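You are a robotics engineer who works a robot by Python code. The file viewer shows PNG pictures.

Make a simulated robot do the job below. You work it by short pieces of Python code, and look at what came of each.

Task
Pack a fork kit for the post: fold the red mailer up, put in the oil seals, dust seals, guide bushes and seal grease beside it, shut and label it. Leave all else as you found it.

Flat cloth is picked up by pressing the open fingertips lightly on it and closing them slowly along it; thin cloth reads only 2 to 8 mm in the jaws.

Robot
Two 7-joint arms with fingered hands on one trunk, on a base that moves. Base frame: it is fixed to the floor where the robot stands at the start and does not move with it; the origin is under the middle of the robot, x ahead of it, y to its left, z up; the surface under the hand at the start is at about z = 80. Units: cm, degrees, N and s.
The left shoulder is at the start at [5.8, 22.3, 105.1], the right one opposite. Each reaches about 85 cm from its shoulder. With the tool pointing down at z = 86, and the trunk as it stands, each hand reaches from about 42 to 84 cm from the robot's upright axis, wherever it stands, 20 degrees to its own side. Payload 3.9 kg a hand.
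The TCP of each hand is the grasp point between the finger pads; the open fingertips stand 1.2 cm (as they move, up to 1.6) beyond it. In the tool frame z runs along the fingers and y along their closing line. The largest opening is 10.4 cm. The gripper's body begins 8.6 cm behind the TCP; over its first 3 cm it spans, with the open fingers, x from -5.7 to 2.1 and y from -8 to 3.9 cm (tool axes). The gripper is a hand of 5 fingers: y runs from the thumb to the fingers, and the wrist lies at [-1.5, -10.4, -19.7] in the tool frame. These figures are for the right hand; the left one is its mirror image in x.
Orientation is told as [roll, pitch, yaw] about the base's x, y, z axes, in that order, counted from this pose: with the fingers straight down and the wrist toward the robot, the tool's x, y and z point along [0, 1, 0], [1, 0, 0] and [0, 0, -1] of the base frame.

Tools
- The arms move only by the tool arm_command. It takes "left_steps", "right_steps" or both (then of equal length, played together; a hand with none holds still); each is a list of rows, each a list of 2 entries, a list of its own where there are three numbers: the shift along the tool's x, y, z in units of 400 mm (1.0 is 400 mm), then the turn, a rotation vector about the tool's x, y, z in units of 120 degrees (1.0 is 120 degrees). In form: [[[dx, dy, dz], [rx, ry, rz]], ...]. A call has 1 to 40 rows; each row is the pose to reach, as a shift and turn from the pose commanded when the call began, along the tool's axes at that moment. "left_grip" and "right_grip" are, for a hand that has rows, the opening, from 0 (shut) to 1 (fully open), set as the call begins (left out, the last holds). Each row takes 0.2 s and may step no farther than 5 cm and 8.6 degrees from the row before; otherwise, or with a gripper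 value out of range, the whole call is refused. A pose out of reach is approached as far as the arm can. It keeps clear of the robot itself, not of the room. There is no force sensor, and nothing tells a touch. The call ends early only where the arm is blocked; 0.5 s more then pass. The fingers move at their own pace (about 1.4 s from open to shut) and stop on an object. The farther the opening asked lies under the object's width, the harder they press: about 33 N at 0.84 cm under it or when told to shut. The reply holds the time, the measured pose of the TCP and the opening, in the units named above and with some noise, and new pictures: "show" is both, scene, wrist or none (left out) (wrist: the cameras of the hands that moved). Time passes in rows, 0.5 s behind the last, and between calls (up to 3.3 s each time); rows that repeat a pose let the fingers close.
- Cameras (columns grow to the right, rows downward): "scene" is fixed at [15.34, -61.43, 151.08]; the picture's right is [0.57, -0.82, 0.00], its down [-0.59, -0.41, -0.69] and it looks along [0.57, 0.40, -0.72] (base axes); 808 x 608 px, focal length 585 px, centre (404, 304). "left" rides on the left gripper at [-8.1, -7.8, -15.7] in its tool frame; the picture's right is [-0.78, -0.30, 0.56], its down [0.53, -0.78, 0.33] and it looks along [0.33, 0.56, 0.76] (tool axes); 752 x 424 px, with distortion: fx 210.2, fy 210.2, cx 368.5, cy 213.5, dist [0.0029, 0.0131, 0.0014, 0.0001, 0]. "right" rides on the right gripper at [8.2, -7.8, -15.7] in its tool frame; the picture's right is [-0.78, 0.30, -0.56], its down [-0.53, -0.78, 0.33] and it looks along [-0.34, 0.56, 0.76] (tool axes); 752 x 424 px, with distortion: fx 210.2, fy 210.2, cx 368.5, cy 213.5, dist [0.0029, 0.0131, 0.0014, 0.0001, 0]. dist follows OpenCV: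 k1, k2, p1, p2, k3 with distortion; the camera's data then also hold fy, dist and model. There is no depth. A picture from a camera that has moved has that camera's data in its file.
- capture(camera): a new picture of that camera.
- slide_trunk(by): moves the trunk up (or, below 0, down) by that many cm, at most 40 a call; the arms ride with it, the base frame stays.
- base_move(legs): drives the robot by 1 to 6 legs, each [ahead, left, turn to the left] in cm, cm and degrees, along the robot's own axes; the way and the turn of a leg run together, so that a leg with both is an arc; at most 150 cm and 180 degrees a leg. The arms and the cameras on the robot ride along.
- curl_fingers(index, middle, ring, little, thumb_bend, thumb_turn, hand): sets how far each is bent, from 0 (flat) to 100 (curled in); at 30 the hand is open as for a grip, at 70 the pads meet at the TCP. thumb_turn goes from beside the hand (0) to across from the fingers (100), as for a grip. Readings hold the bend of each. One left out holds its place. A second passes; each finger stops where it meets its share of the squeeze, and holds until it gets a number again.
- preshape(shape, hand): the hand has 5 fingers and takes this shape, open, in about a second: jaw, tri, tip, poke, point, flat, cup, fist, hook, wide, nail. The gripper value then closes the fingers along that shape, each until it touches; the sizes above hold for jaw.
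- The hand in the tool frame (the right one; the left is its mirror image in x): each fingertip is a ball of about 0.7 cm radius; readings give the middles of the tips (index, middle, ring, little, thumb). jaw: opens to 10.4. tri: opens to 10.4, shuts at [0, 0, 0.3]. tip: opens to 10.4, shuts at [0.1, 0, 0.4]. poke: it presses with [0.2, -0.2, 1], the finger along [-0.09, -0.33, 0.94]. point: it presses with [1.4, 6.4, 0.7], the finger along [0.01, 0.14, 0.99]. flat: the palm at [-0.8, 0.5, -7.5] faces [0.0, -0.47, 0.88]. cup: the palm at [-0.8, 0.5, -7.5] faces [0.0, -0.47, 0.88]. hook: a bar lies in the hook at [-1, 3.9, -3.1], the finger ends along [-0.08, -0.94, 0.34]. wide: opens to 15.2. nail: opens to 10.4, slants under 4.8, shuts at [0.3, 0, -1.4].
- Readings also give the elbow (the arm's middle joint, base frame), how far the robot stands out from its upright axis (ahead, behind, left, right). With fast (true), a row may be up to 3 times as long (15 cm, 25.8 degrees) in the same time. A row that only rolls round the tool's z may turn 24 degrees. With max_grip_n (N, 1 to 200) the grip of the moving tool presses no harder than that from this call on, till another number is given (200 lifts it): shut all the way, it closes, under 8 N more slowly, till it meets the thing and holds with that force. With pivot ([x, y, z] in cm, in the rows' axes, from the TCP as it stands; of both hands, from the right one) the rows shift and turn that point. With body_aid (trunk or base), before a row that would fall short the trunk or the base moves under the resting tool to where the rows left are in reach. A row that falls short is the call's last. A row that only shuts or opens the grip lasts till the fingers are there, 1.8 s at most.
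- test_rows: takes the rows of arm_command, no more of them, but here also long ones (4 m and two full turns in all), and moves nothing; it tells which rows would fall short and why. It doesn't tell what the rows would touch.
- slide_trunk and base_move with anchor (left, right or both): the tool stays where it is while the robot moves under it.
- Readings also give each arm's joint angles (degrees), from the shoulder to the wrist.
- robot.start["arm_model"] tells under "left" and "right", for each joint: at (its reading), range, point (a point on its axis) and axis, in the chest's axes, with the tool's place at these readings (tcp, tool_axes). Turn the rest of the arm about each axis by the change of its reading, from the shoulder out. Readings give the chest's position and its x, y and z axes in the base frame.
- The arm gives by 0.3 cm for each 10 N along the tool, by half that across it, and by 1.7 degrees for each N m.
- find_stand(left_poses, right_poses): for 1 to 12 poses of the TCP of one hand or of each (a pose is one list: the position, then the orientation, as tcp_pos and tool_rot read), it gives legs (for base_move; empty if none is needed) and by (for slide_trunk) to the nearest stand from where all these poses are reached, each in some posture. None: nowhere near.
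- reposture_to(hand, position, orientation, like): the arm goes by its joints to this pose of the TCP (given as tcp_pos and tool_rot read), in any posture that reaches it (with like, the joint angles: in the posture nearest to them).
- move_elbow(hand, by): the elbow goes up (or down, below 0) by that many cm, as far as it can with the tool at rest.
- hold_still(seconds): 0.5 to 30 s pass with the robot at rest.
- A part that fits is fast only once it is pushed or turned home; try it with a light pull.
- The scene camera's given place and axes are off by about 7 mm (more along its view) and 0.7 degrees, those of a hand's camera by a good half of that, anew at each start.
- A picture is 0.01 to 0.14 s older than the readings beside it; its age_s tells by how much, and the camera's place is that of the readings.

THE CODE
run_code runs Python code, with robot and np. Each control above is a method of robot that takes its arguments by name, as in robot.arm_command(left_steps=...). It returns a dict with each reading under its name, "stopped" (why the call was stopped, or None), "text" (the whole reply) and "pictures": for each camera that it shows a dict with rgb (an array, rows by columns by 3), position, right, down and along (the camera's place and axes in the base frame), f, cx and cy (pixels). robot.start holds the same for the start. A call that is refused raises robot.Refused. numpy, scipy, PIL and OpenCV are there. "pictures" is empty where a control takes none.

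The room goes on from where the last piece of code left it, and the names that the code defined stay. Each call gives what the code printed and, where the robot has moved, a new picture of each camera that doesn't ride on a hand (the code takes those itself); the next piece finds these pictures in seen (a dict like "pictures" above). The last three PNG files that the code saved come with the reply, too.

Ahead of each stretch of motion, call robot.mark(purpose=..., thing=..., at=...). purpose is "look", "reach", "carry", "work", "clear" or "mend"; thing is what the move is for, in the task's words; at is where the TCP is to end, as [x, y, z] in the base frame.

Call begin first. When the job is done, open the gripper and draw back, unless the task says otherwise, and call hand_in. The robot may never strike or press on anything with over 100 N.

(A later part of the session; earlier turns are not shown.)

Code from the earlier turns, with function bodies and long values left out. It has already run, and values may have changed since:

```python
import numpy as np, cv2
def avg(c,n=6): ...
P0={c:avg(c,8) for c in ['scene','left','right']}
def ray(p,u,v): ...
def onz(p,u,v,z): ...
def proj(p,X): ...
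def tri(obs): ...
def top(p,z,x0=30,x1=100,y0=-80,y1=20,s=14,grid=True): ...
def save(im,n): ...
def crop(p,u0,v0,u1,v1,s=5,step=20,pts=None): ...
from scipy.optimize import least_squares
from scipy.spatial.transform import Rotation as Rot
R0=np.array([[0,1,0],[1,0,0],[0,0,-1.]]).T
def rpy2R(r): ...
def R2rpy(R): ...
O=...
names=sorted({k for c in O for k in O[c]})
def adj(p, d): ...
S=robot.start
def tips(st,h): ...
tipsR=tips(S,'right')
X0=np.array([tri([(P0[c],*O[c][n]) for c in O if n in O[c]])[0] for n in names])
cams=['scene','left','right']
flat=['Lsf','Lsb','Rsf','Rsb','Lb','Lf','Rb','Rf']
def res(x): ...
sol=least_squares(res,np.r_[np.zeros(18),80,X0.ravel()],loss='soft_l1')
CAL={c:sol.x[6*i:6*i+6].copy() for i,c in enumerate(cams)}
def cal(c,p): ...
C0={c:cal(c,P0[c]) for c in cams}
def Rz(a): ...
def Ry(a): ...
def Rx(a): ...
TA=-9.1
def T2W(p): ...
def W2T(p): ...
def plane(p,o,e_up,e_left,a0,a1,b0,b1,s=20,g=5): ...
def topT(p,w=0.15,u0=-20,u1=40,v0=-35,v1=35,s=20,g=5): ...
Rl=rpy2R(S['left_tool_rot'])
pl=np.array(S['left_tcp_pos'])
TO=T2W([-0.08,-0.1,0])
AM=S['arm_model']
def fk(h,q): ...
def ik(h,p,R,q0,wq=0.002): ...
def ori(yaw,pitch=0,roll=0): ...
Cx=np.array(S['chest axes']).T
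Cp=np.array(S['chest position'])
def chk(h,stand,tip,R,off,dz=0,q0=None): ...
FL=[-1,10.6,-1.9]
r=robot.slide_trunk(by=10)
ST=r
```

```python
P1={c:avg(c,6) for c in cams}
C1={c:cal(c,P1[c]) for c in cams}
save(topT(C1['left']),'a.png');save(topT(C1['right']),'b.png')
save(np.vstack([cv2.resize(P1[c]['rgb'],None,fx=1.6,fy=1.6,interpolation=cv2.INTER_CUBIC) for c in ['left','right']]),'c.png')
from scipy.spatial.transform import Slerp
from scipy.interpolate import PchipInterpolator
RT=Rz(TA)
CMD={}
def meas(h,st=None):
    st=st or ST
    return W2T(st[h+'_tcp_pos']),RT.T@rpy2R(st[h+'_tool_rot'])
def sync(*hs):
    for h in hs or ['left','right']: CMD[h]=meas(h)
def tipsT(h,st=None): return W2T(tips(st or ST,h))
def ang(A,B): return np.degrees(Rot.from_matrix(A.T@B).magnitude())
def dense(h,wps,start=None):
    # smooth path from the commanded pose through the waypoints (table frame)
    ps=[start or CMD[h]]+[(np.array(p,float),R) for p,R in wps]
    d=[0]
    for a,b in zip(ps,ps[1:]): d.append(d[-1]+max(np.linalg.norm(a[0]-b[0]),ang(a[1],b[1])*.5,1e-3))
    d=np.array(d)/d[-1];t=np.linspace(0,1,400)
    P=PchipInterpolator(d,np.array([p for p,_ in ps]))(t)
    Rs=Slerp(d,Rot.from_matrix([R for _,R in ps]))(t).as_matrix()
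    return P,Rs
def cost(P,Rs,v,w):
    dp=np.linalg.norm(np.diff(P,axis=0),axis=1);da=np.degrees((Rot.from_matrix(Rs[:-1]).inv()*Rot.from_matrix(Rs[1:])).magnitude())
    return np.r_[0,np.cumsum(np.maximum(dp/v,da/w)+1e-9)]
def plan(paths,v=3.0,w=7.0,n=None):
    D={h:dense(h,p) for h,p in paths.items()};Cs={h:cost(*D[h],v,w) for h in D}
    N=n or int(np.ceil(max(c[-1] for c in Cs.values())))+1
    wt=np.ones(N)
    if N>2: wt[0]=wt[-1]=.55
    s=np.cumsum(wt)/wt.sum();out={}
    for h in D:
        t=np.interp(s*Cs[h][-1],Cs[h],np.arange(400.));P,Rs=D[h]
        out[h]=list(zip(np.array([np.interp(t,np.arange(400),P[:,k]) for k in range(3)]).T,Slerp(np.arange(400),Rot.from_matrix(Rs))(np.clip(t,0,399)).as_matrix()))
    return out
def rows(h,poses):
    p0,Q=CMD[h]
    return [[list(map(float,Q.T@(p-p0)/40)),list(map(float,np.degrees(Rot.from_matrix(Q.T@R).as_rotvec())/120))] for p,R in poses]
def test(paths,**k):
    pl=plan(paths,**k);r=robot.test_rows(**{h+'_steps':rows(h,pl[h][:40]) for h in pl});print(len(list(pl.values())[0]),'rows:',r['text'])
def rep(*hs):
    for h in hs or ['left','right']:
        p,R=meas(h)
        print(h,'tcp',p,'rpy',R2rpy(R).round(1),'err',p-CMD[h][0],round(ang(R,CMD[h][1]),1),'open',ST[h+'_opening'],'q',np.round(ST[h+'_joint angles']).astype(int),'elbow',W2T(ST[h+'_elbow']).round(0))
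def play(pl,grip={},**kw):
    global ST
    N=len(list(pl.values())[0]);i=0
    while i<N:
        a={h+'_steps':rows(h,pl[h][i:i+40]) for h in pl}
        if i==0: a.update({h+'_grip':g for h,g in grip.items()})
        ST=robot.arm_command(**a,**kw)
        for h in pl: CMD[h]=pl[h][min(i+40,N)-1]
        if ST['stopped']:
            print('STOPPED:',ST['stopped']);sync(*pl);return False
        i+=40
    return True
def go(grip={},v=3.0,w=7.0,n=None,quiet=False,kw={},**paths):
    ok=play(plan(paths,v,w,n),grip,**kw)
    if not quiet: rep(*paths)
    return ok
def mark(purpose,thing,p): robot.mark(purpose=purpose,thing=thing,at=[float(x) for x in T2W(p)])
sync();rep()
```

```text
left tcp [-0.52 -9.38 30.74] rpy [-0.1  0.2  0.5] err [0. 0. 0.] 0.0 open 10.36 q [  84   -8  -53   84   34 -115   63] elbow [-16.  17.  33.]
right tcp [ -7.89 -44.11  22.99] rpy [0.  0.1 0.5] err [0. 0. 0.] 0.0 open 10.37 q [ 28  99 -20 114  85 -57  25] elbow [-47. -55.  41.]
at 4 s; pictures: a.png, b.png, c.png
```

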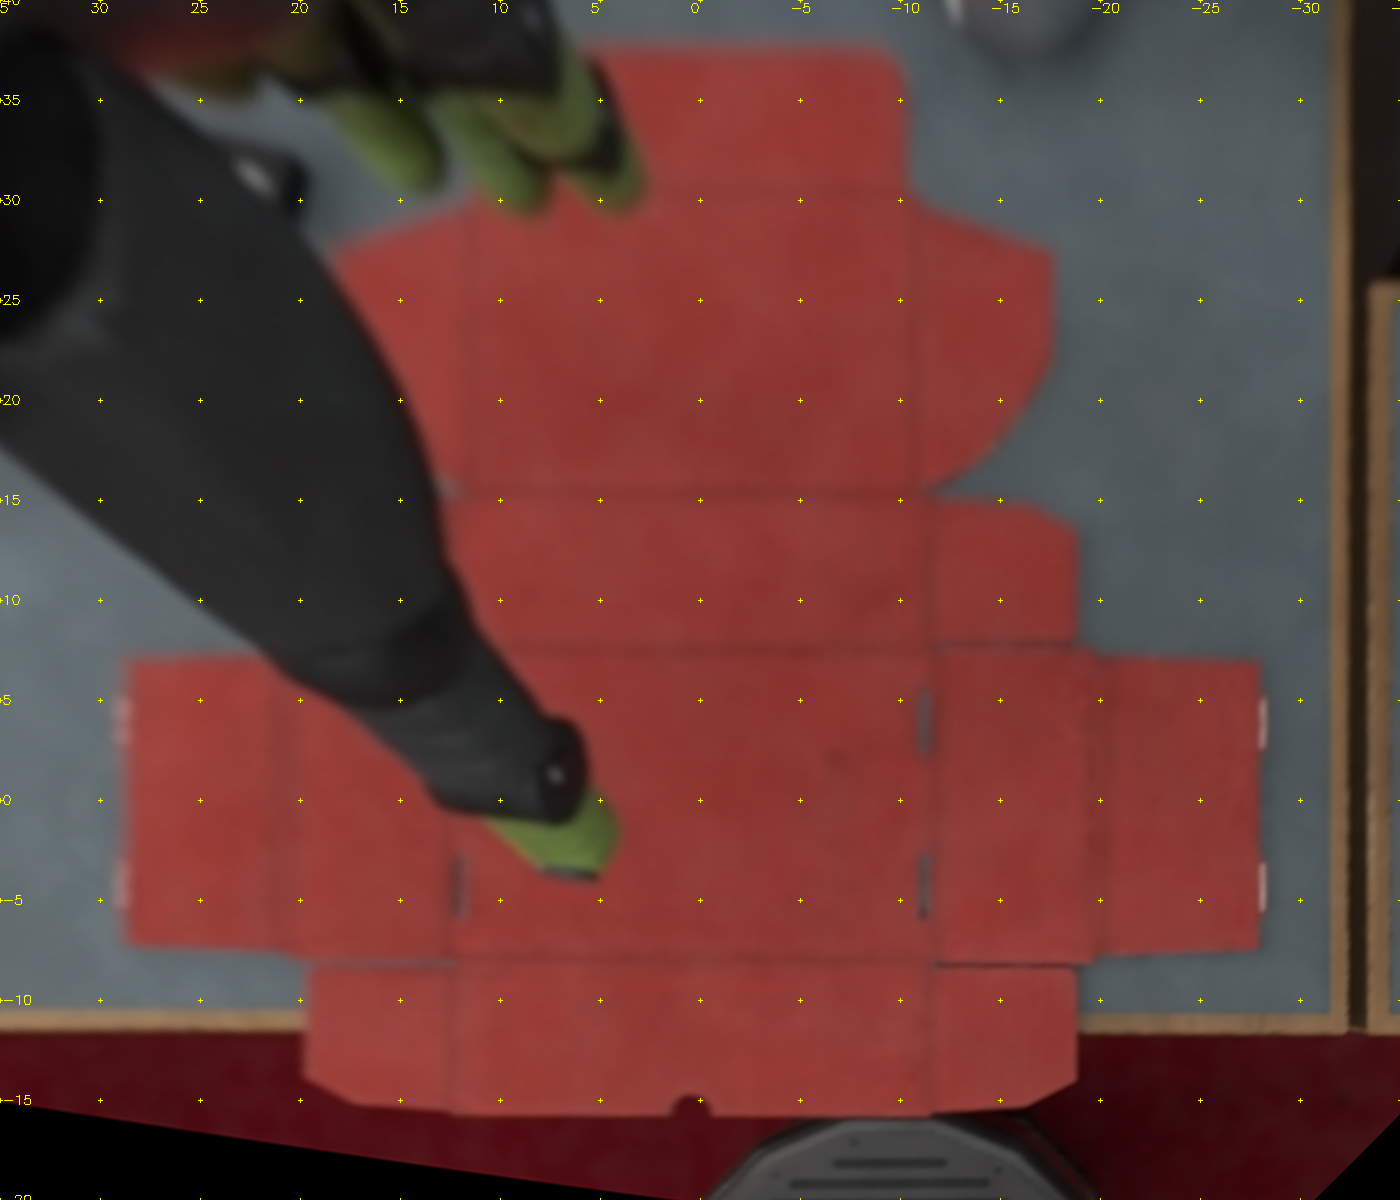

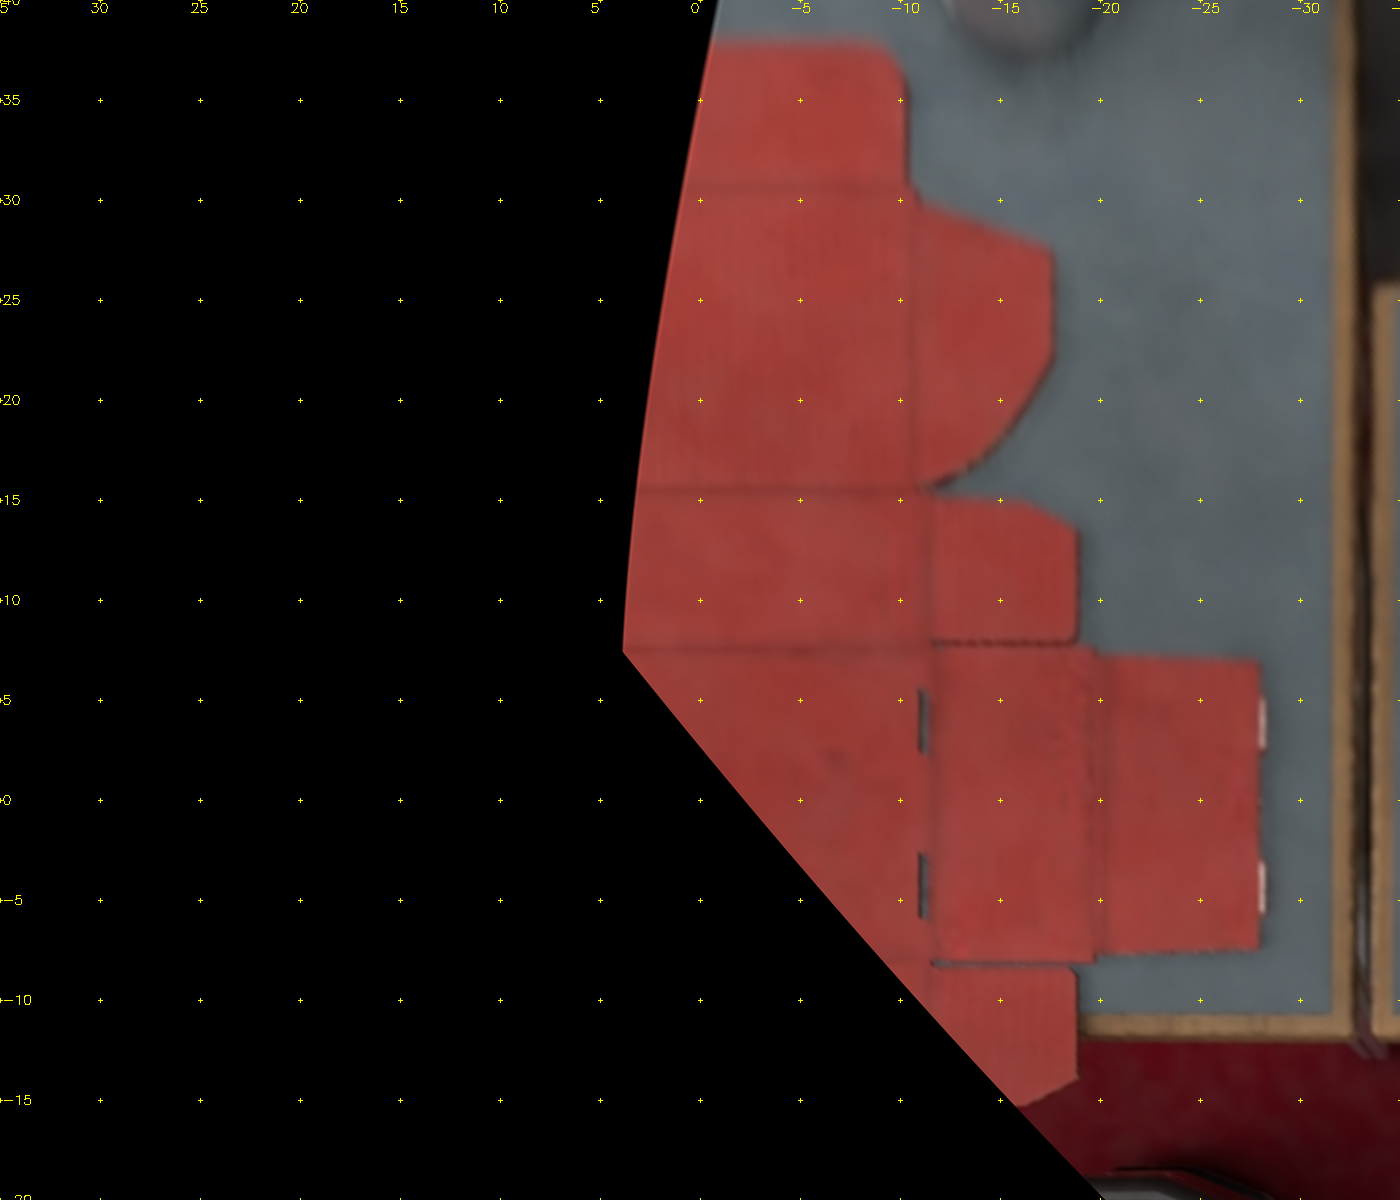

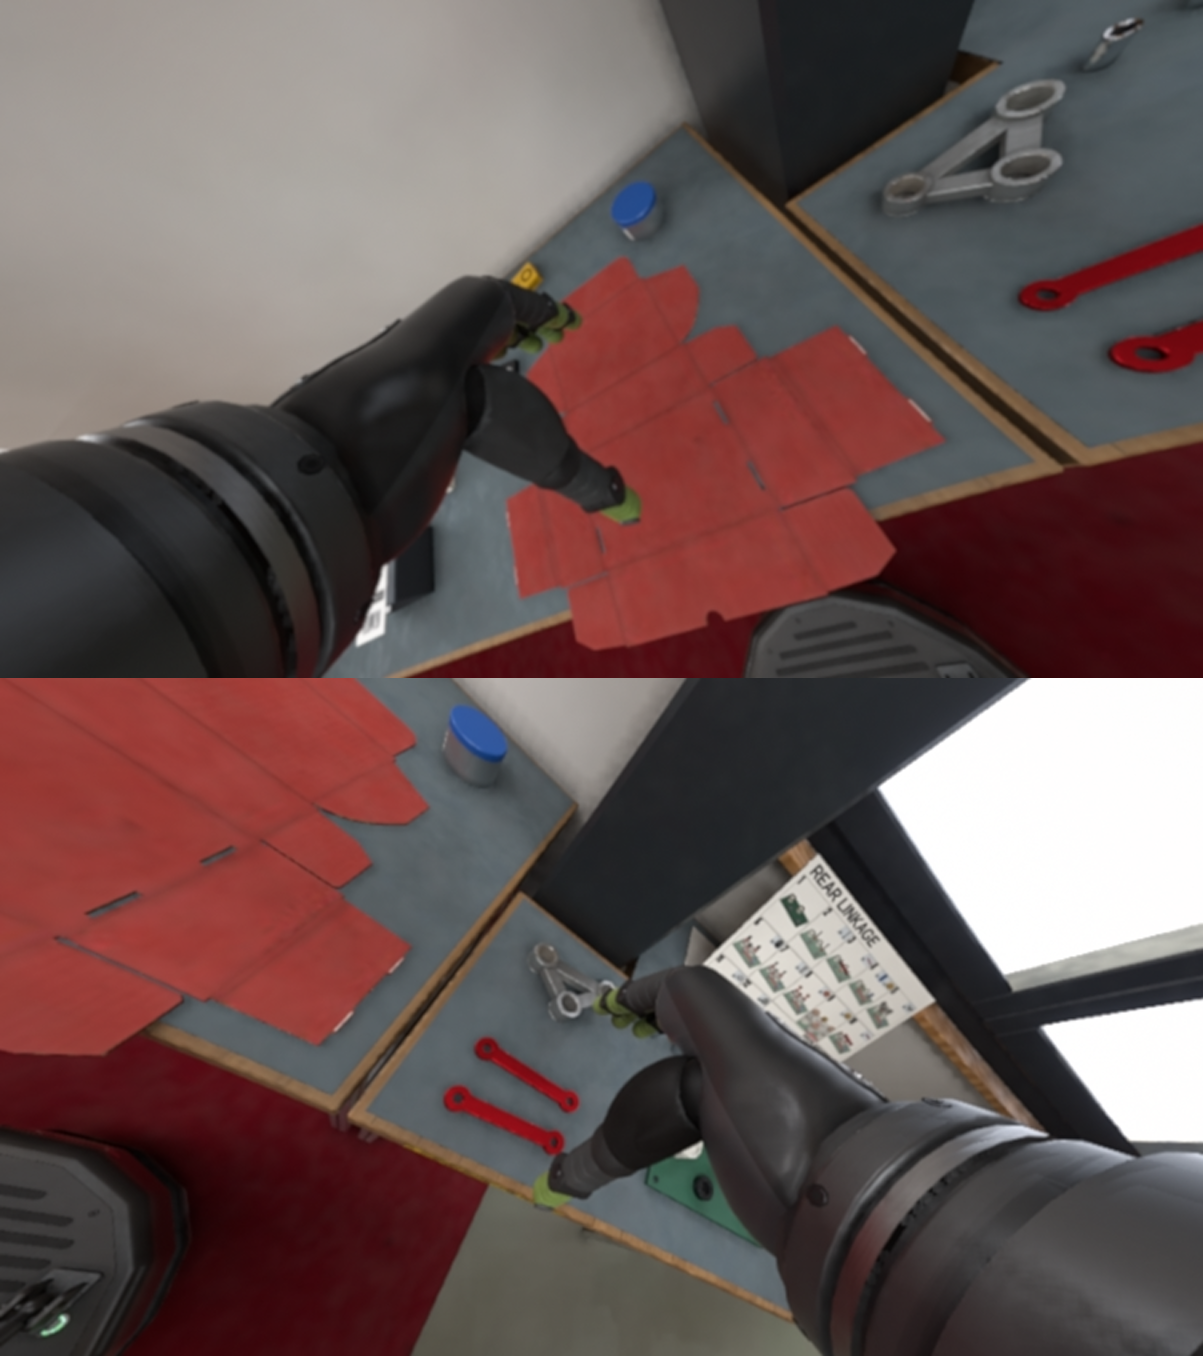

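```python
SO=RT@np.array([-0.15,0.5,0]);TO=TO+SO
def cal(c,p):
    q=adj(p,CAL[c])
    if c=='scene': q['position']=q['position']+SO
    return q
mark('reach','red mailer front wall',[-22,-12,0])
ST=robot.preshape(shape='flat',hand='right');sync()
print(ST['right_fingertips'],ST['right_bend'],ST['right_opening'])
FLAT=np.array(ST['right_fingertips'])
def at(tip,R,off): return (np.array(tip,float)-R@np.array(off,float),R)
Rf=ori(20,-28)
print((FLAT-FLAT[1])@Rf.T)
test(dict(left=[([1.5,1,14],ori(-55)),([1.5,3.5,3],ori(-90))],right=[at([-17,-20,12],ori(10,-15),FLAT[1]),at([-20,-9,2],Rf,FLAT[1]),at([-18,-7,-2],Rf,FLAT[1])]))
```

```text
[[1.09, 9.41, -2.15], [-0.99, 10.0, -1.44], [-3.17, 9.2, -1.86], [-5.27, 7.35, -3.12], [4.73, 5.28, -4.53]] [3.0, 4.0, 5.0, 4.0, 32.0, 11.0] 9.61
[[-1.51  1.66  0.35]
 [ 0.    0.    0.  ]
 [-0.1  -2.36 -0.  ]
 [-1.48 -5.09  0.24]
 [-7.24  3.45  0.51]]
20 rows: right hand would fall short: row 6, 7, 8, 9, 10, 11, 12, 13, 14, 15, 16, 17, 18, 19, 20 (row 6: joint 4 at its end (1 is at the shoulder); short by 2.1 cm and 1.0 degrees; another posture of the arm reaches the last pose; with body_aid the robot looks for a place from which the rows are in reach)
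left fingertips at the last pose, as now bent (base frame): [[57.0, -40.3, 81.8], [58.7, -40.7, 81.7], [60.4, -41.0, 82.1], [61.9, -41.0, 84.0], [59.5, -28.9, 82.0]]
right fingertips at the last pose, as now bent (base frame): [[36.2, -40.2, 77.4], [37.6, -42.1, 77.3], [37.1, -44.4, 77.1], [35.2, -46.9, 77.5], [31.0, -37.5, 77.7]]
at 5 s; pictures: scene
```

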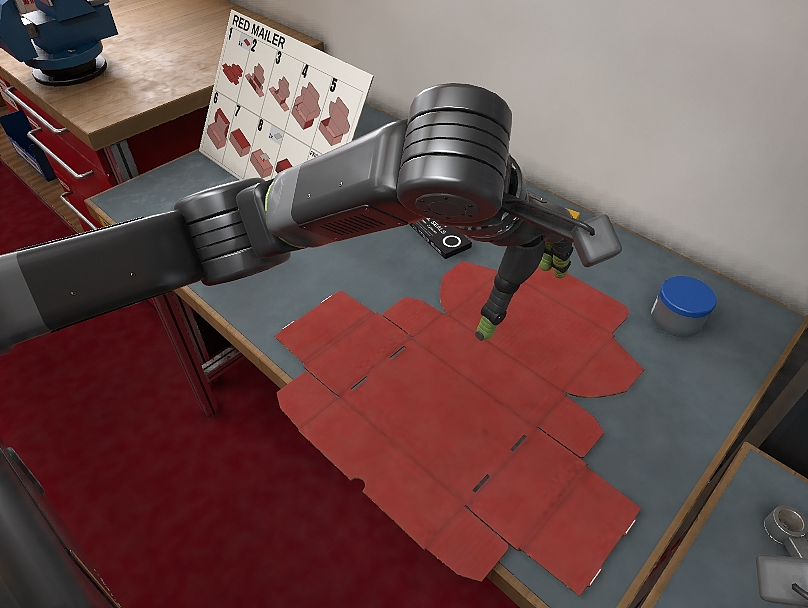

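```python
A_=7.78;B_=12.2;H_=7.9
Rf=ori(38,-30)
print((FLAT-FLAT[1])@Rf.T)
def fw_tip(a,r=6.2,off=1.35,v=-6.0):
    # middle fingertip behind the outer face of the front wall folded by a degrees
    a=np.radians(a);return np.array([-A_-r*np.cos(a)-off*np.sin(a),v,0.1+r*np.sin(a)-off*np.cos(a)])
app=[at([-10,-33,14],ori(20,-18),FLAT[1]),at([-19.5,-17,2.5],Rf,FLAT[1]),at([-18.5,-8,-2],Rf,FLAT[1])]
arc=[at(fw_tip(a),Rf,FLAT[1]) for a in range(-5,121,15)]
test(dict(right=app+arc))
```

```text
[[-1.96  1.11  0.32]
 [ 0.    0.    0.  ]
 [ 0.63 -2.27 -0.04]
 [ 0.16 -5.3   0.13]
 [-7.96  1.04  0.32]]
25 rows: every row is in reach
right fingertips at the last pose, as now bent (base frame): [[47.3, -41.6, 85.7], [49.2, -42.9, 85.6], [49.5, -45.3, 85.4], [48.4, -48.3, 85.6], [41.5, -40.7, 85.8]]
at 5 s; pictures: scene
```

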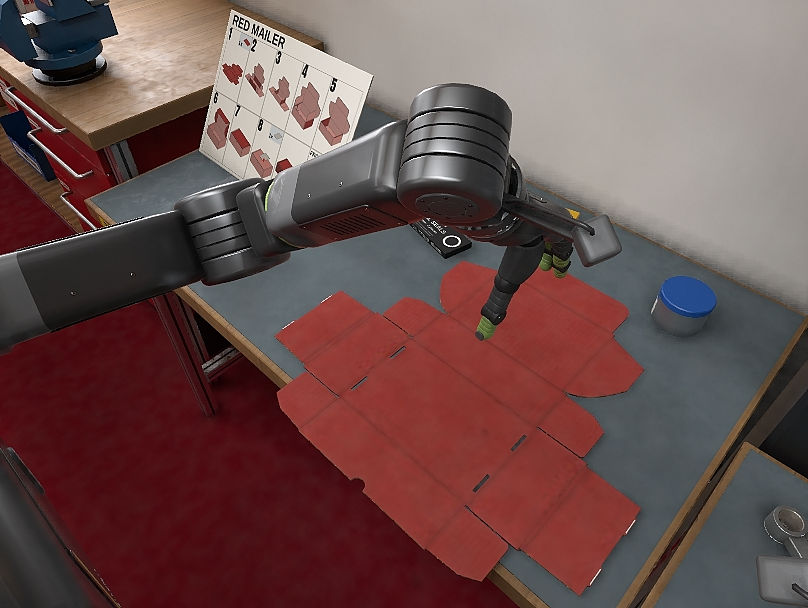

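```python
mark('reach','red mailer',[1.5,3.5,1.2])
go(left=[([1.5,1,15],ori(-55)),([1.5,3.5,5],ori(-88)),([1.5,3.5,2.2],ori(-90))],right=app,v=3.2)
print(tipsT('left'),tipsT('right'))
def snap(cs=('left','right'),s=1.6,n=2,name='h.png'):
    global PC
    PC={c:cal(c,avg(c,n)) for c in cams}
    if cs: save(np.vstack([cv2.resize(PC[c]['rgb'],None,fx=s,fy=s,interpolation=cv2.INTER_CUBIC) for c in cs]),name)
snap()
```

```text
left tcp [1.4  3.67 2.35] rpy [  0.    0.3 -89.9] err [-0.1   0.17  0.15] 0.3 open 10.37 q [ 61  22 -62  72  86 -70 -53] elbow [-21.  33.  21.]
right tcp [-25.36 -12.05  -8.25] rpy [  0.2 -30.2  37.8] err [ 0.01  0.05 -0.  ] 0.3 open 0.0 q [-15  55 -52 121 107  23 -82] elbow [-52. -48.  18.]
[[ 0.77 -2.13  2.01]
 [ 2.5  -2.22  1.9 ]
 [ 4.24 -2.31  2.3 ]
 [ 5.71 -1.98  4.22]
 [ 1.35  9.56  2.19]] [[-20.41  -6.95  -1.71]
 [-18.17  -7.95  -1.3 ]
 [-17.65 -10.21  -1.29]
 [-18.34 -13.59  -1.75]
 [-25.84  -7.27  -1.39]]
at 11 s; pictures: scene, h.png
```

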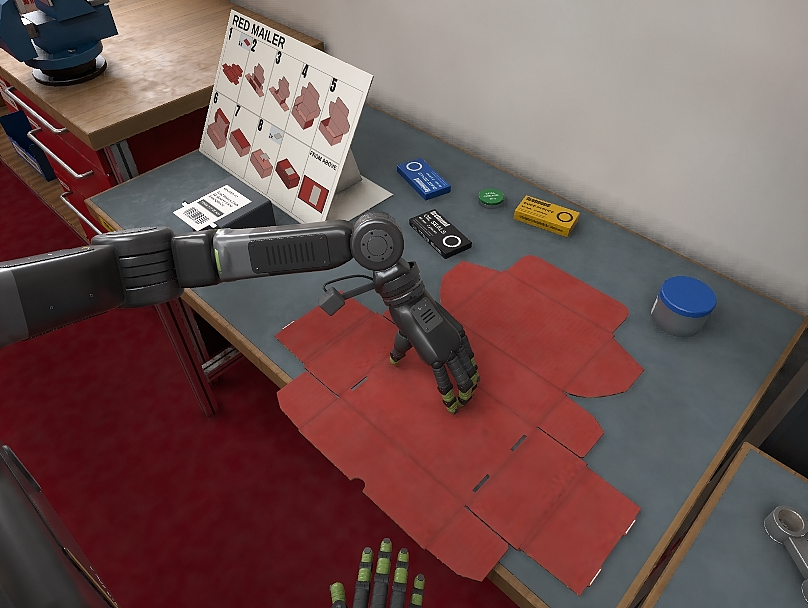

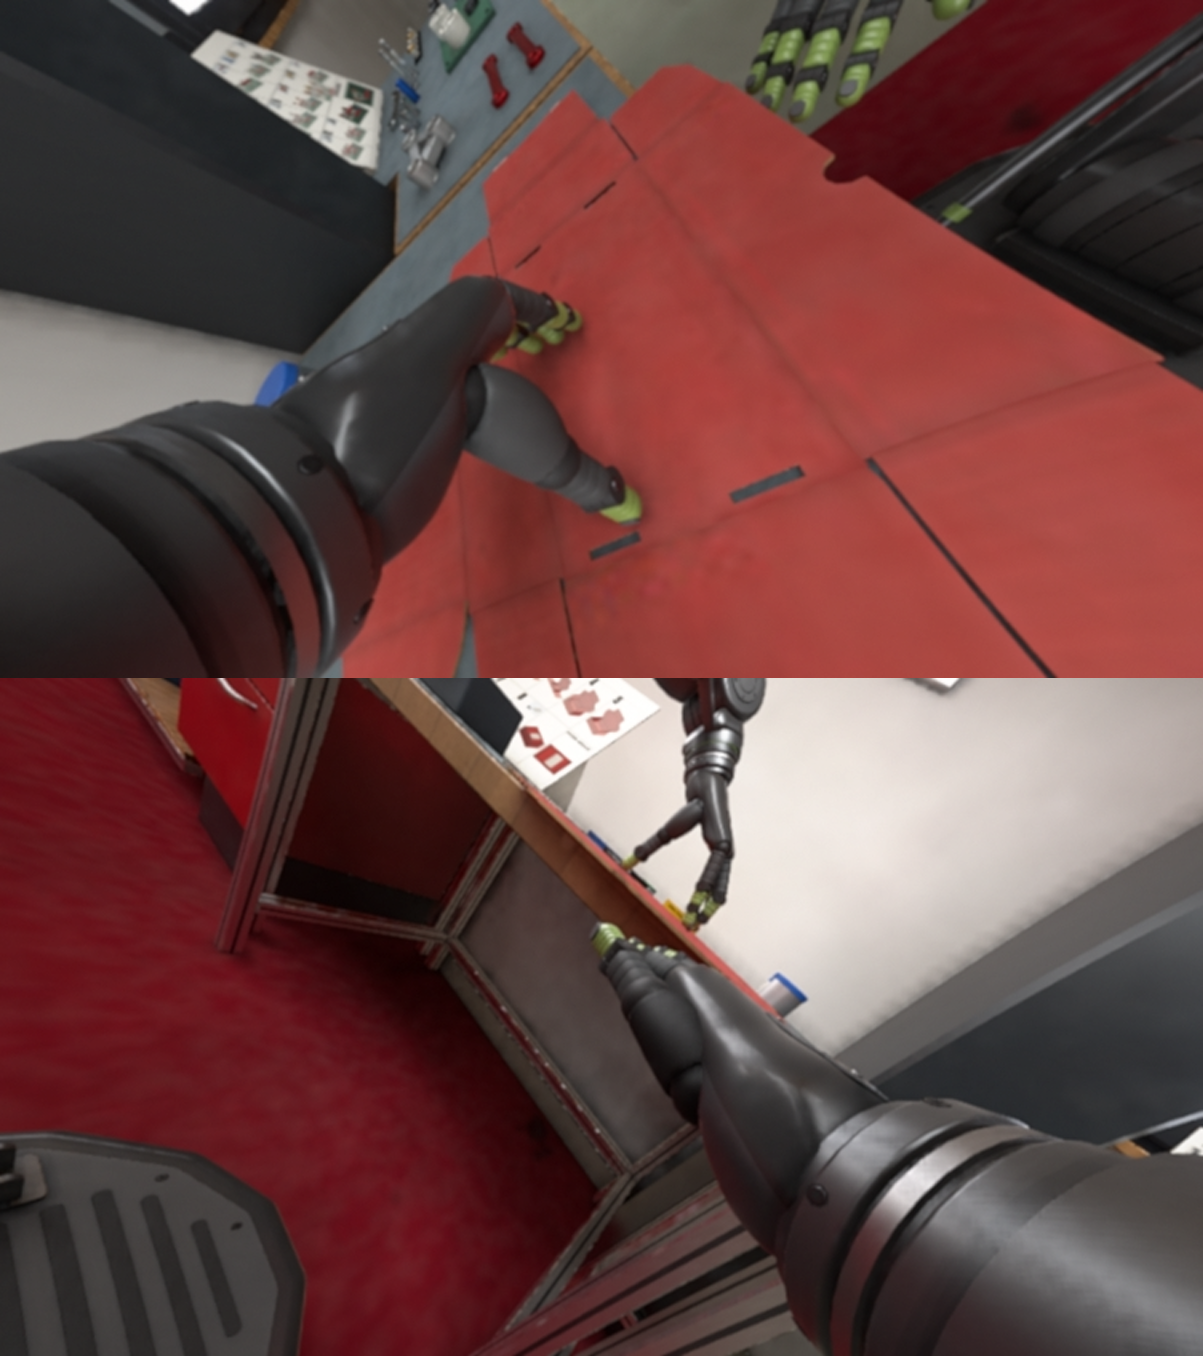

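```python
FLAT=np.array(ST['right_fingertips']);print(FLAT,ST['right_bend'])
print('cam',W2T(PC['right']['position']))
mark('work','red mailer (hold the base down)',[1.5,3.5,0.9])
for w in [1.2,0.85]:
    go(left=[([1.5,3.5,w],ori(-90))],n=3 if w>1 else 1)
    print(np.array(ST['left_fingertips']).ravel(),tipsT('left')[:,2],ST['left_bend'])
```

```text
[[ 1.01  9.37 -2.11]
 [-1.16 10.58 -1.89]
 [-3.26  9.74 -2.4 ]
 [-5.51  7.25 -3.32]
 [ 4.09  5.65 -4.63]] [1.0, 0.0, 0.0, 3.0, 32.0, 0.0]
cam [-41.87 -14.51   1.81]
left tcp [1.66 3.66 2.18] rpy [  0.4  -1.  -90.2] err [0.16 0.16 0.98] 1.1 open 10.27 q [ 60  22 -62  72  87 -69 -54] elbow [-21.  33.  21.]
[-0.64  5.8   0.31  0.98  5.77  0.29  2.83  5.98  0.02  4.3   5.64 -1.9  -0.04 -5.89  0.19] [1.97 2.   2.28 4.21 1.89] [30.0, 31.0, 30.0, 30.0, 30.0, 97.0]
left tcp [1.6  3.46 2.08] rpy [  0.8  -1.6 -90.1] err [ 0.1  -0.04  1.23] 1.8 open 10.27 q [ 60  22 -61  71  87 -68 -55] elbow [-21.  33.  21.]
[-0.64  5.8   0.31  1.01  5.77  0.39  2.83  5.98  0.02  4.3   5.64 -1.9   0.07 -6.04  0.08] [1.92 1.87 2.27 4.2  1.83] [30.0, 31.0, 30.0, 30.0, 29.0, 97.0]
at 13 s; pictures: scene
```

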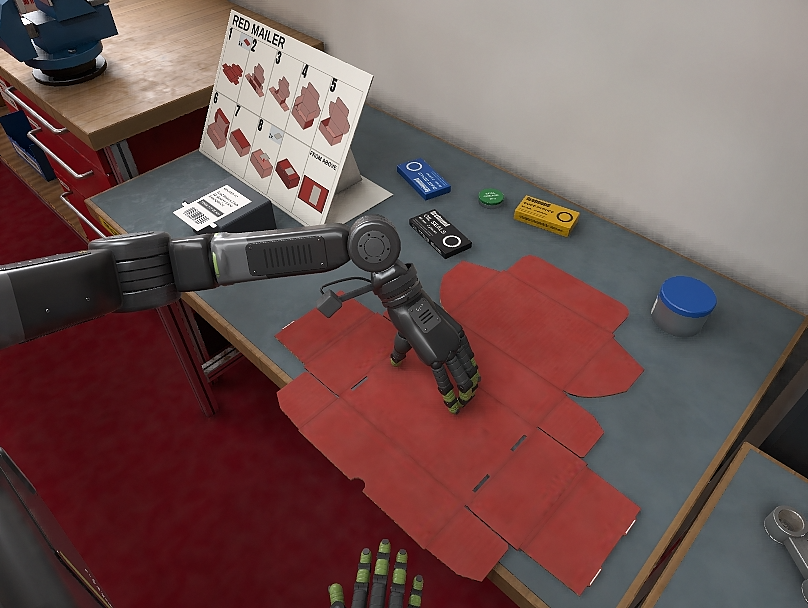

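```python
go(left=[([1.5,3.5,1.8],ori(-90))],n=2)
print(tipsT('left'),tipsT('right'))
P2={c:avg(c,6) for c in cams};S2=ST
C2={c:cal(c,P2[c]) for c in cams}
tl,tr=tips(ST,'left'),tips(ST,'right')
save(crop(P2['scene'],310,330,530,608,5,pts=np.vstack([proj(C2['scene'],tl),proj(C2['scene'],tr)])),'a.png')
save(crop(P2['left'],280,0,752,424,3,pts=np.vstack([proj(C2['left'],tl),proj(C2['left'],tr)])),'b.png')
save(crop(P2['right'],340,70,520,230,7,pts=np.vstack([proj(C2['right'],tl),proj(C2['right'],tr)])),'c.png')
print(proj(C2['scene'],tl),proj(C2['scene'],tr))
```

```text
left tcp [1.49 3.6  2.15] rpy [  0.4  -1.2 -90.3] err [-0.01  0.1   0.35] 1.3 open 9.89 q [ 60  22 -61  72  87 -69 -55] elbow [-21.  33.  21.]
[[ 0.83 -2.2   1.96]
 [ 2.6  -2.37  1.91]
 [ 4.29 -2.39  2.27]
 [ 5.75 -2.02  4.2 ]
 [ 1.52  9.48  1.85]] [[-20.59  -6.95  -1.99]
 [-18.34  -7.95  -1.58]
 [-17.82 -10.21  -1.56]
 [-18.5  -13.59  -2.02]
 [-26.01  -7.28  -1.67]]
[[451.39 410.15]
 [460.38 403.35]
 [468.21 394.84]
 [473.73 379.38]
 [395.37 362.7 ]] [[366.54 556.79]
 [385.01 547.81]
 [401.03 557.48]
 [417.48 582.94]
 [335.25 591.65]]
at 14 s; pictures: scene, a.png, b.png, c.png
```

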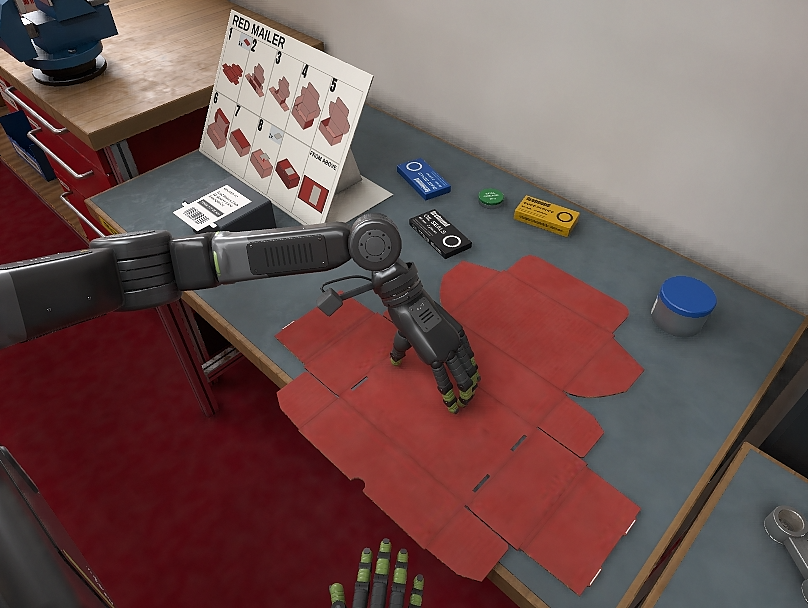

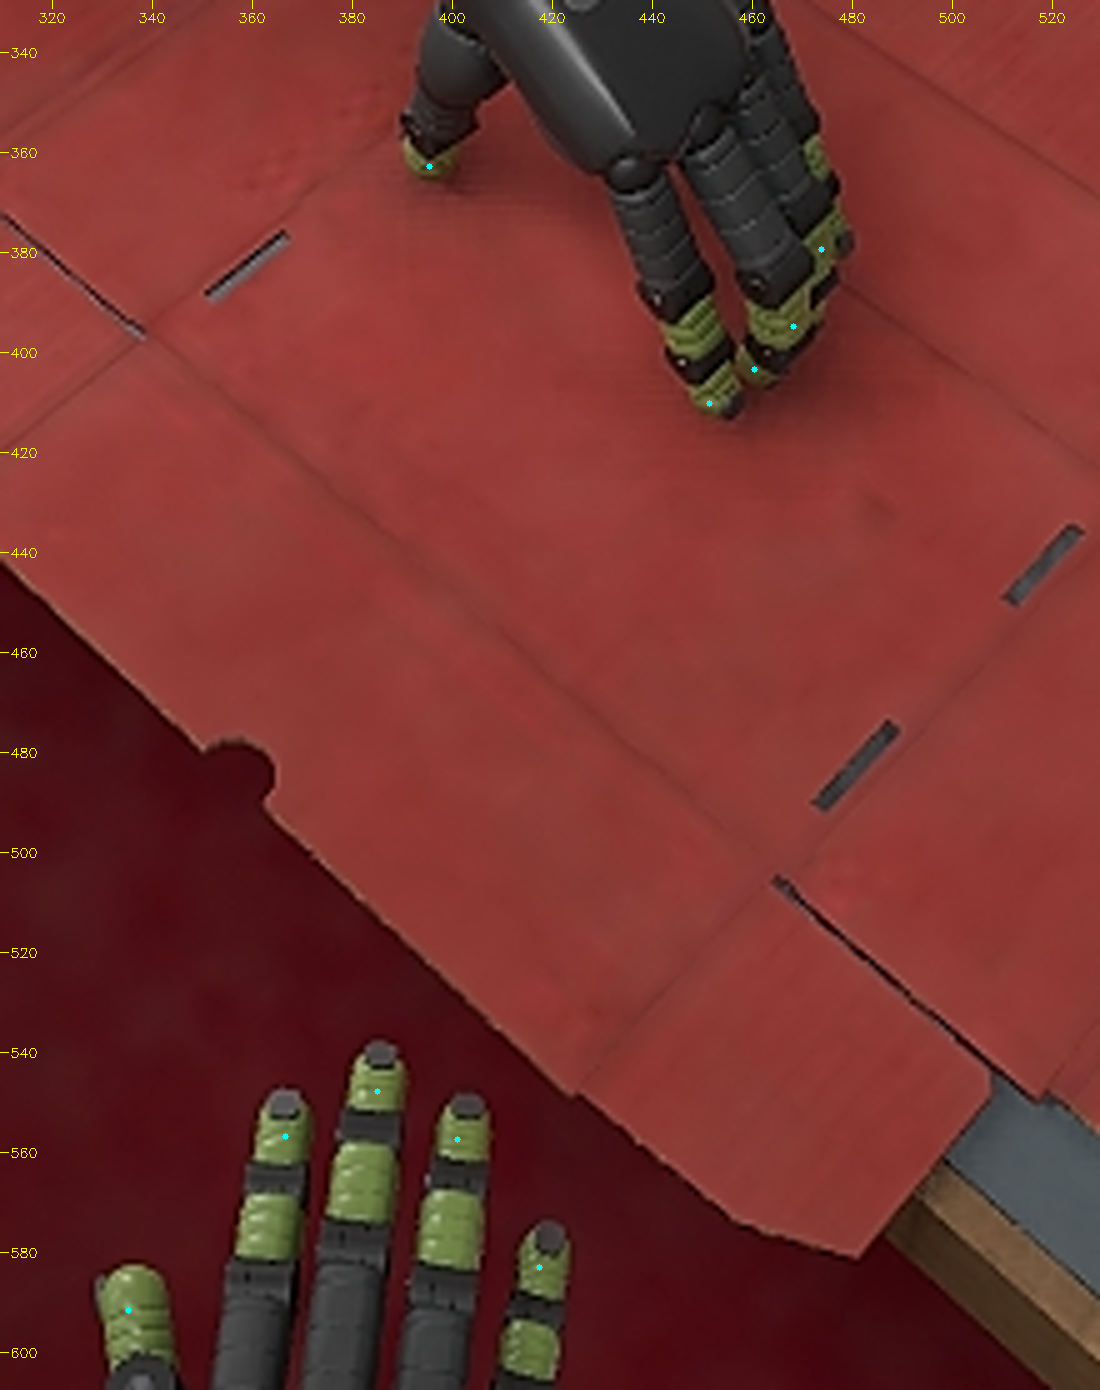

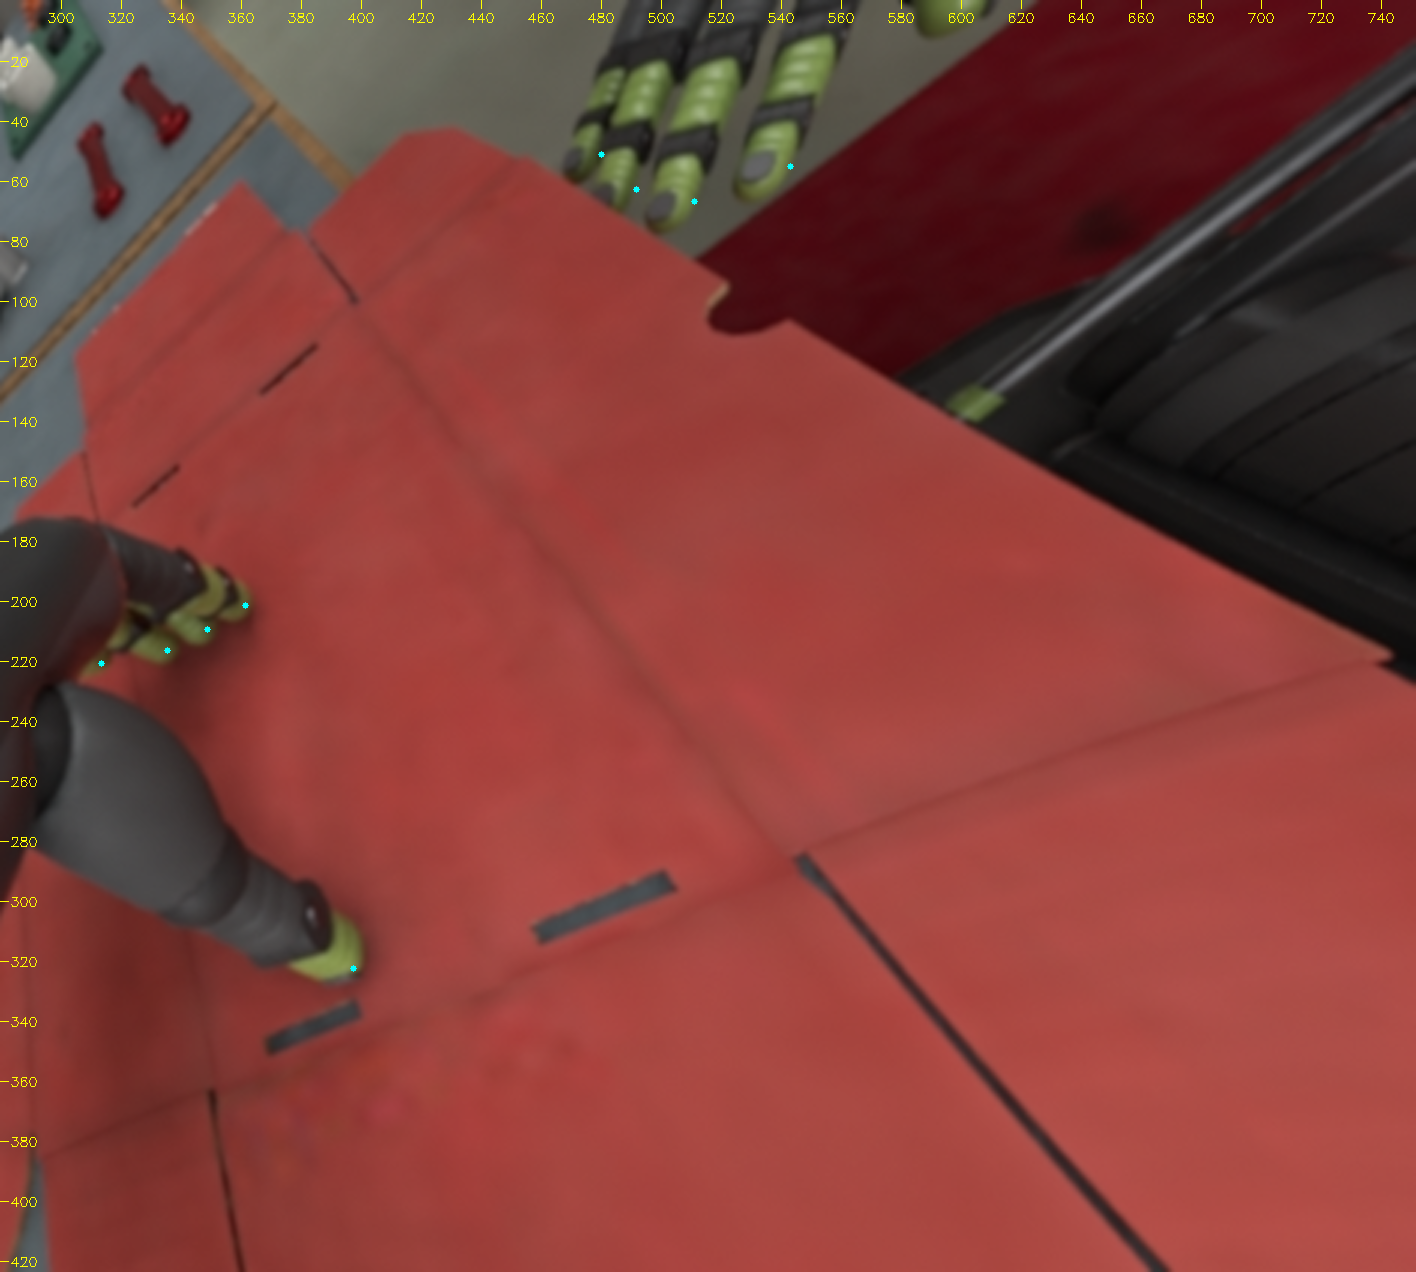

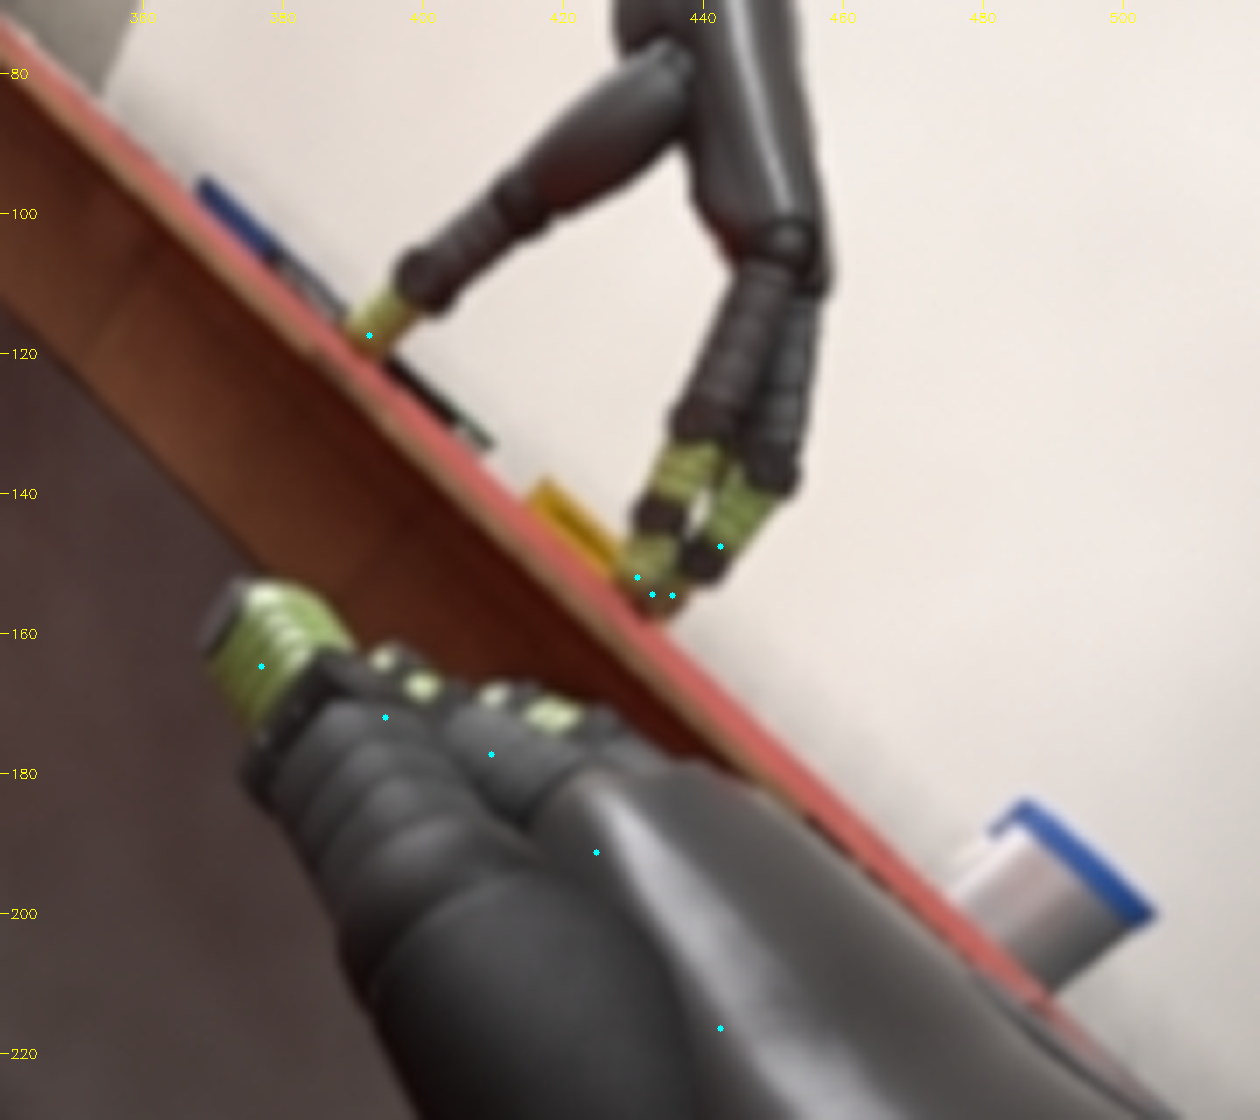

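```python
TOold=TO-SO
def fromtop(p,c,r_): return tuple(proj(p,TOold+RT@np.array([40-r_/20,35-c/20,.15])))
O1L={k:fromtop(C1['left'],*v) for k,v in dict(Lif=(124,944),Lib=(124,659),Lsf=(459,886),Lf=(452,962),Lfw=(453,1114),Lfe=(303,1078),nl=(671,1115),Rsf=(923,886),Rsb=(923,722),Rf=(934,965),Rb=(934,644),Rif=(1259,949),Rw=(1054,255),Rfw=(933,1115)).items()}
O1R={k:fromtop(C1['right'],*v) for k,v in dict(Rsf=(923,886),Rsb=(923,721),Rf=(932,964),Rb=(932,643),Rif=(1260,950),Rw=(1054,251)).items()}
O2L=dict(Lsf=(480.8,302.2),Lsb=(383.8,342.2),Lf=(546.2,285.2),Lb=(349.8,363.5),Lfw=(744.2,218.2),nl=(542.8,105.5),Rsf=(375.8,122.5),Rsb=(331.5,161.5),Rf=(398.5,100.5),Rif=(359.8,59.8),Rfw=(455.2,51.5))
views=[('scene',P0['scene'],O['scene'],0),('left',P0['left'],O['left'],1),('right',P0['right'],O['right'],1),('left',P1['left'],O1L,0),('right',P1['right'],O1R,0),('left',P2['left'],O2L,0)]
anch=[('left',P2['left'],tl[[0,1,2,4]],[(356.8,200.2),(343.8,208.8),(330.5,214.5),(392.2,317.8)],1.5),('left',P2['left'],tr[:2],[(534.5,54.5),(503.5,66.2)],2.5),
('right',P0['right'],tipsR[[0,1,2,4]],[(375.5,203.5),(387.5,212),(400.5,218.5),(341,322)],1.5),('right',P2['right'],tl[[4,0]],[(392,117),(430.5,152)],1.2),
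('scene',P2['scene'],tl[[4,0]],[(395.3,362),(452,409)],1.2),('scene',P2['scene'],tr,[(366.3,554),(385.3,544.3),(402.5,554.5),(418.8,580),(335.5,589)],1.5)]
def res2(x,pr=False):
    r=[];X=dict(zip(names,x[23:].reshape(-1,3)));D={c:x[6*i:6*i+6] for i,c in enumerate(cams)};od=x[19:23]
    for c in cams: r+=list(D[c][:3]/(.7 if c=='scene' else .4))+list(D[c][3:]/(.6 if c=='scene' else .4))
    r+=list(od/[.6,.6,.1,.3])
    for c,p,ob,old in views:
        q=adj(p,D[c]);e=np.array([proj(q,(Rz(od[3])@X[n]+od[:3]) if old else X[n])-uv for n,uv in ob.items()]);r+=list(e.ravel()/.6)
        if pr: print(c,np.abs(e).mean().round(2))
    for c,p,T,uv,s in anch:
        e=proj(adj(p,D[c]),T)-uv;r+=list(e.ravel()/s)
        if pr: print('tips',c,e.ravel())
    for n in flat: r.append((X[n][2]-x[18])/0.04)
    r.append((x[18]-80.25)/.12)
    return np.array(r)
sol2=least_squares(res2,np.r_[np.zeros(18),80.2,np.zeros(4),X0.ravel()],loss='soft_l1')
res2(sol2.x,True);print(sol2.x[:18].reshape(3,6),sol2.x[18:23],sol2.cost)
XX=dict(zip(names,sol2.x[23:].reshape(-1,3)))
for n in names: print(n,W2T(XX[n]))
```

```text
scene 0.17
left 0.24
right 0.17
left 0.24
right 0.13
left 0.24
tips left [ 1.24 -0.29  2.06 -0.85  2.26  0.38 -1.   -1.54]
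tips left [-0.23  2.72  0.07  2.34]
tips right [ 0.32  1.19 -0.77 -0.75  0.63 -0.14  0.24 -2.46]
tips right [ 0.13  0.14 -0.45 -0.46]
tips scene [-0.38 -2.   -0.98 -1.64]
tips scene [-0.3  -0.05 -0.78  0.66 -1.94  0.11 -1.76  0.06 -0.85 -0.24]
[[-0.51  0.48  0.15  0.01  0.44  0.42]
 [ 0.59  0.22 -0.41 -0.21 -0.22  0.14]
 [ 0.15 -0.06 -0.49  0.06  0.   -0.22]] [80.1   0.11  0.04 -0.1   0.02] 29.953170380103426
Lb [ 7.18 11.29  0.96]
Lbe [12.92 18.26  1.05]
Lf [-8.48 11.26  0.95]
Lfe [-14.21  18.41   0.99]
Lfw [-16.01  11.24   0.82]
Lib [ 6.46 27.27  1.02]
Lif [-7.72 27.25  1.01]
Lob [ 7.2  19.07  0.98]
Lof [-8.46 19.17  0.96]
Lsb [ 3.37 10.79  0.95]
Lsf [-4.74 10.82  0.96]
Ltb [ 3.52 27.57  0.92]
Ltf [-4.66 27.57  0.95]
Lw [26.63 17.08  1.03]
Rb [  7.19 -12.52   0.93]
Rf [ -8.58 -12.53   0.94]
Rfw [-16.07 -12.45   0.77]
Rif [ -7.82 -28.64   0.78]
Rsb [  3.3  -12.14   0.97]
Rsf [ -4.76 -12.07   0.95]
Rw [ 26.66 -18.43   0.8 ]
blk [25.   19.67  0.84]
nl [-16.05   0.45   0.91]
yl [42.96 17.68  0.89]
yr [45.18  6.97  1.08]
at 14 s; pictures: none, as the robot has not moved
```

```python
dT=np.array([-0.68,-0.63,0.83]);TO=T2W(dT)
for h in CMD: CMD[h]=(CMD[h][0]-dT,CMD[h][1])
CAL={c:sol2.x[6*i:6*i+6].copy() for i,c in enumerate(cams)};SO=np.zeros(3)
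print(TO,CMD['left'][0],tipsT('right'))
A_=7.65;B_=11.95;H_=7.75
save(topT(cal('scene',P2['scene']),w=.17),'a.png')
arc=[at([-16,-6.5,-2.3],Rf,FLAT[1])]+[at(fw_tip(a,r=6.0),Rf,FLAT[1]) for a in range(0,106,15)]
mark('work','red mailer front wall',arc[-1][0])
go(right=arc,v=1.4)
print(tipsT('right'));rep('left')
snap()
```

```text
[ 55.71 -38.56  79.98] [2.18 4.13 0.97] [[-19.91  -6.32  -2.82]
 [-17.66  -7.32  -2.41]
 [-17.14  -9.58  -2.39]
 [-17.82 -12.96  -2.85]
 [-25.33  -6.65  -2.5 ]]
right tcp [-15.4  -10.21  -0.93] rpy [  0.2 -30.2  38.2] err [-0.81 -0.07 -0.25] 0.4 open 0.0 q [  14   60  -64  129  150   29 -107] elbow [-42. -49.  19.]
[[-10.5   -5.07   5.61]
 [ -8.45  -6.02   5.77]
 [ -7.85  -8.22   5.34]
 [ -8.37 -11.7    5.57]
 [-15.92  -5.44   5.93]]
left tcp [2.91 3.87 2.56] rpy [  1.5  -1.1 -88.4] err [ 0.73 -0.26  1.59] 2.5 open 9.9 q [ 61  22 -61  72  86 -68 -52] elbow [-20.  33.  20.]
at 17 s; pictures: scene, a.png, h.png
```

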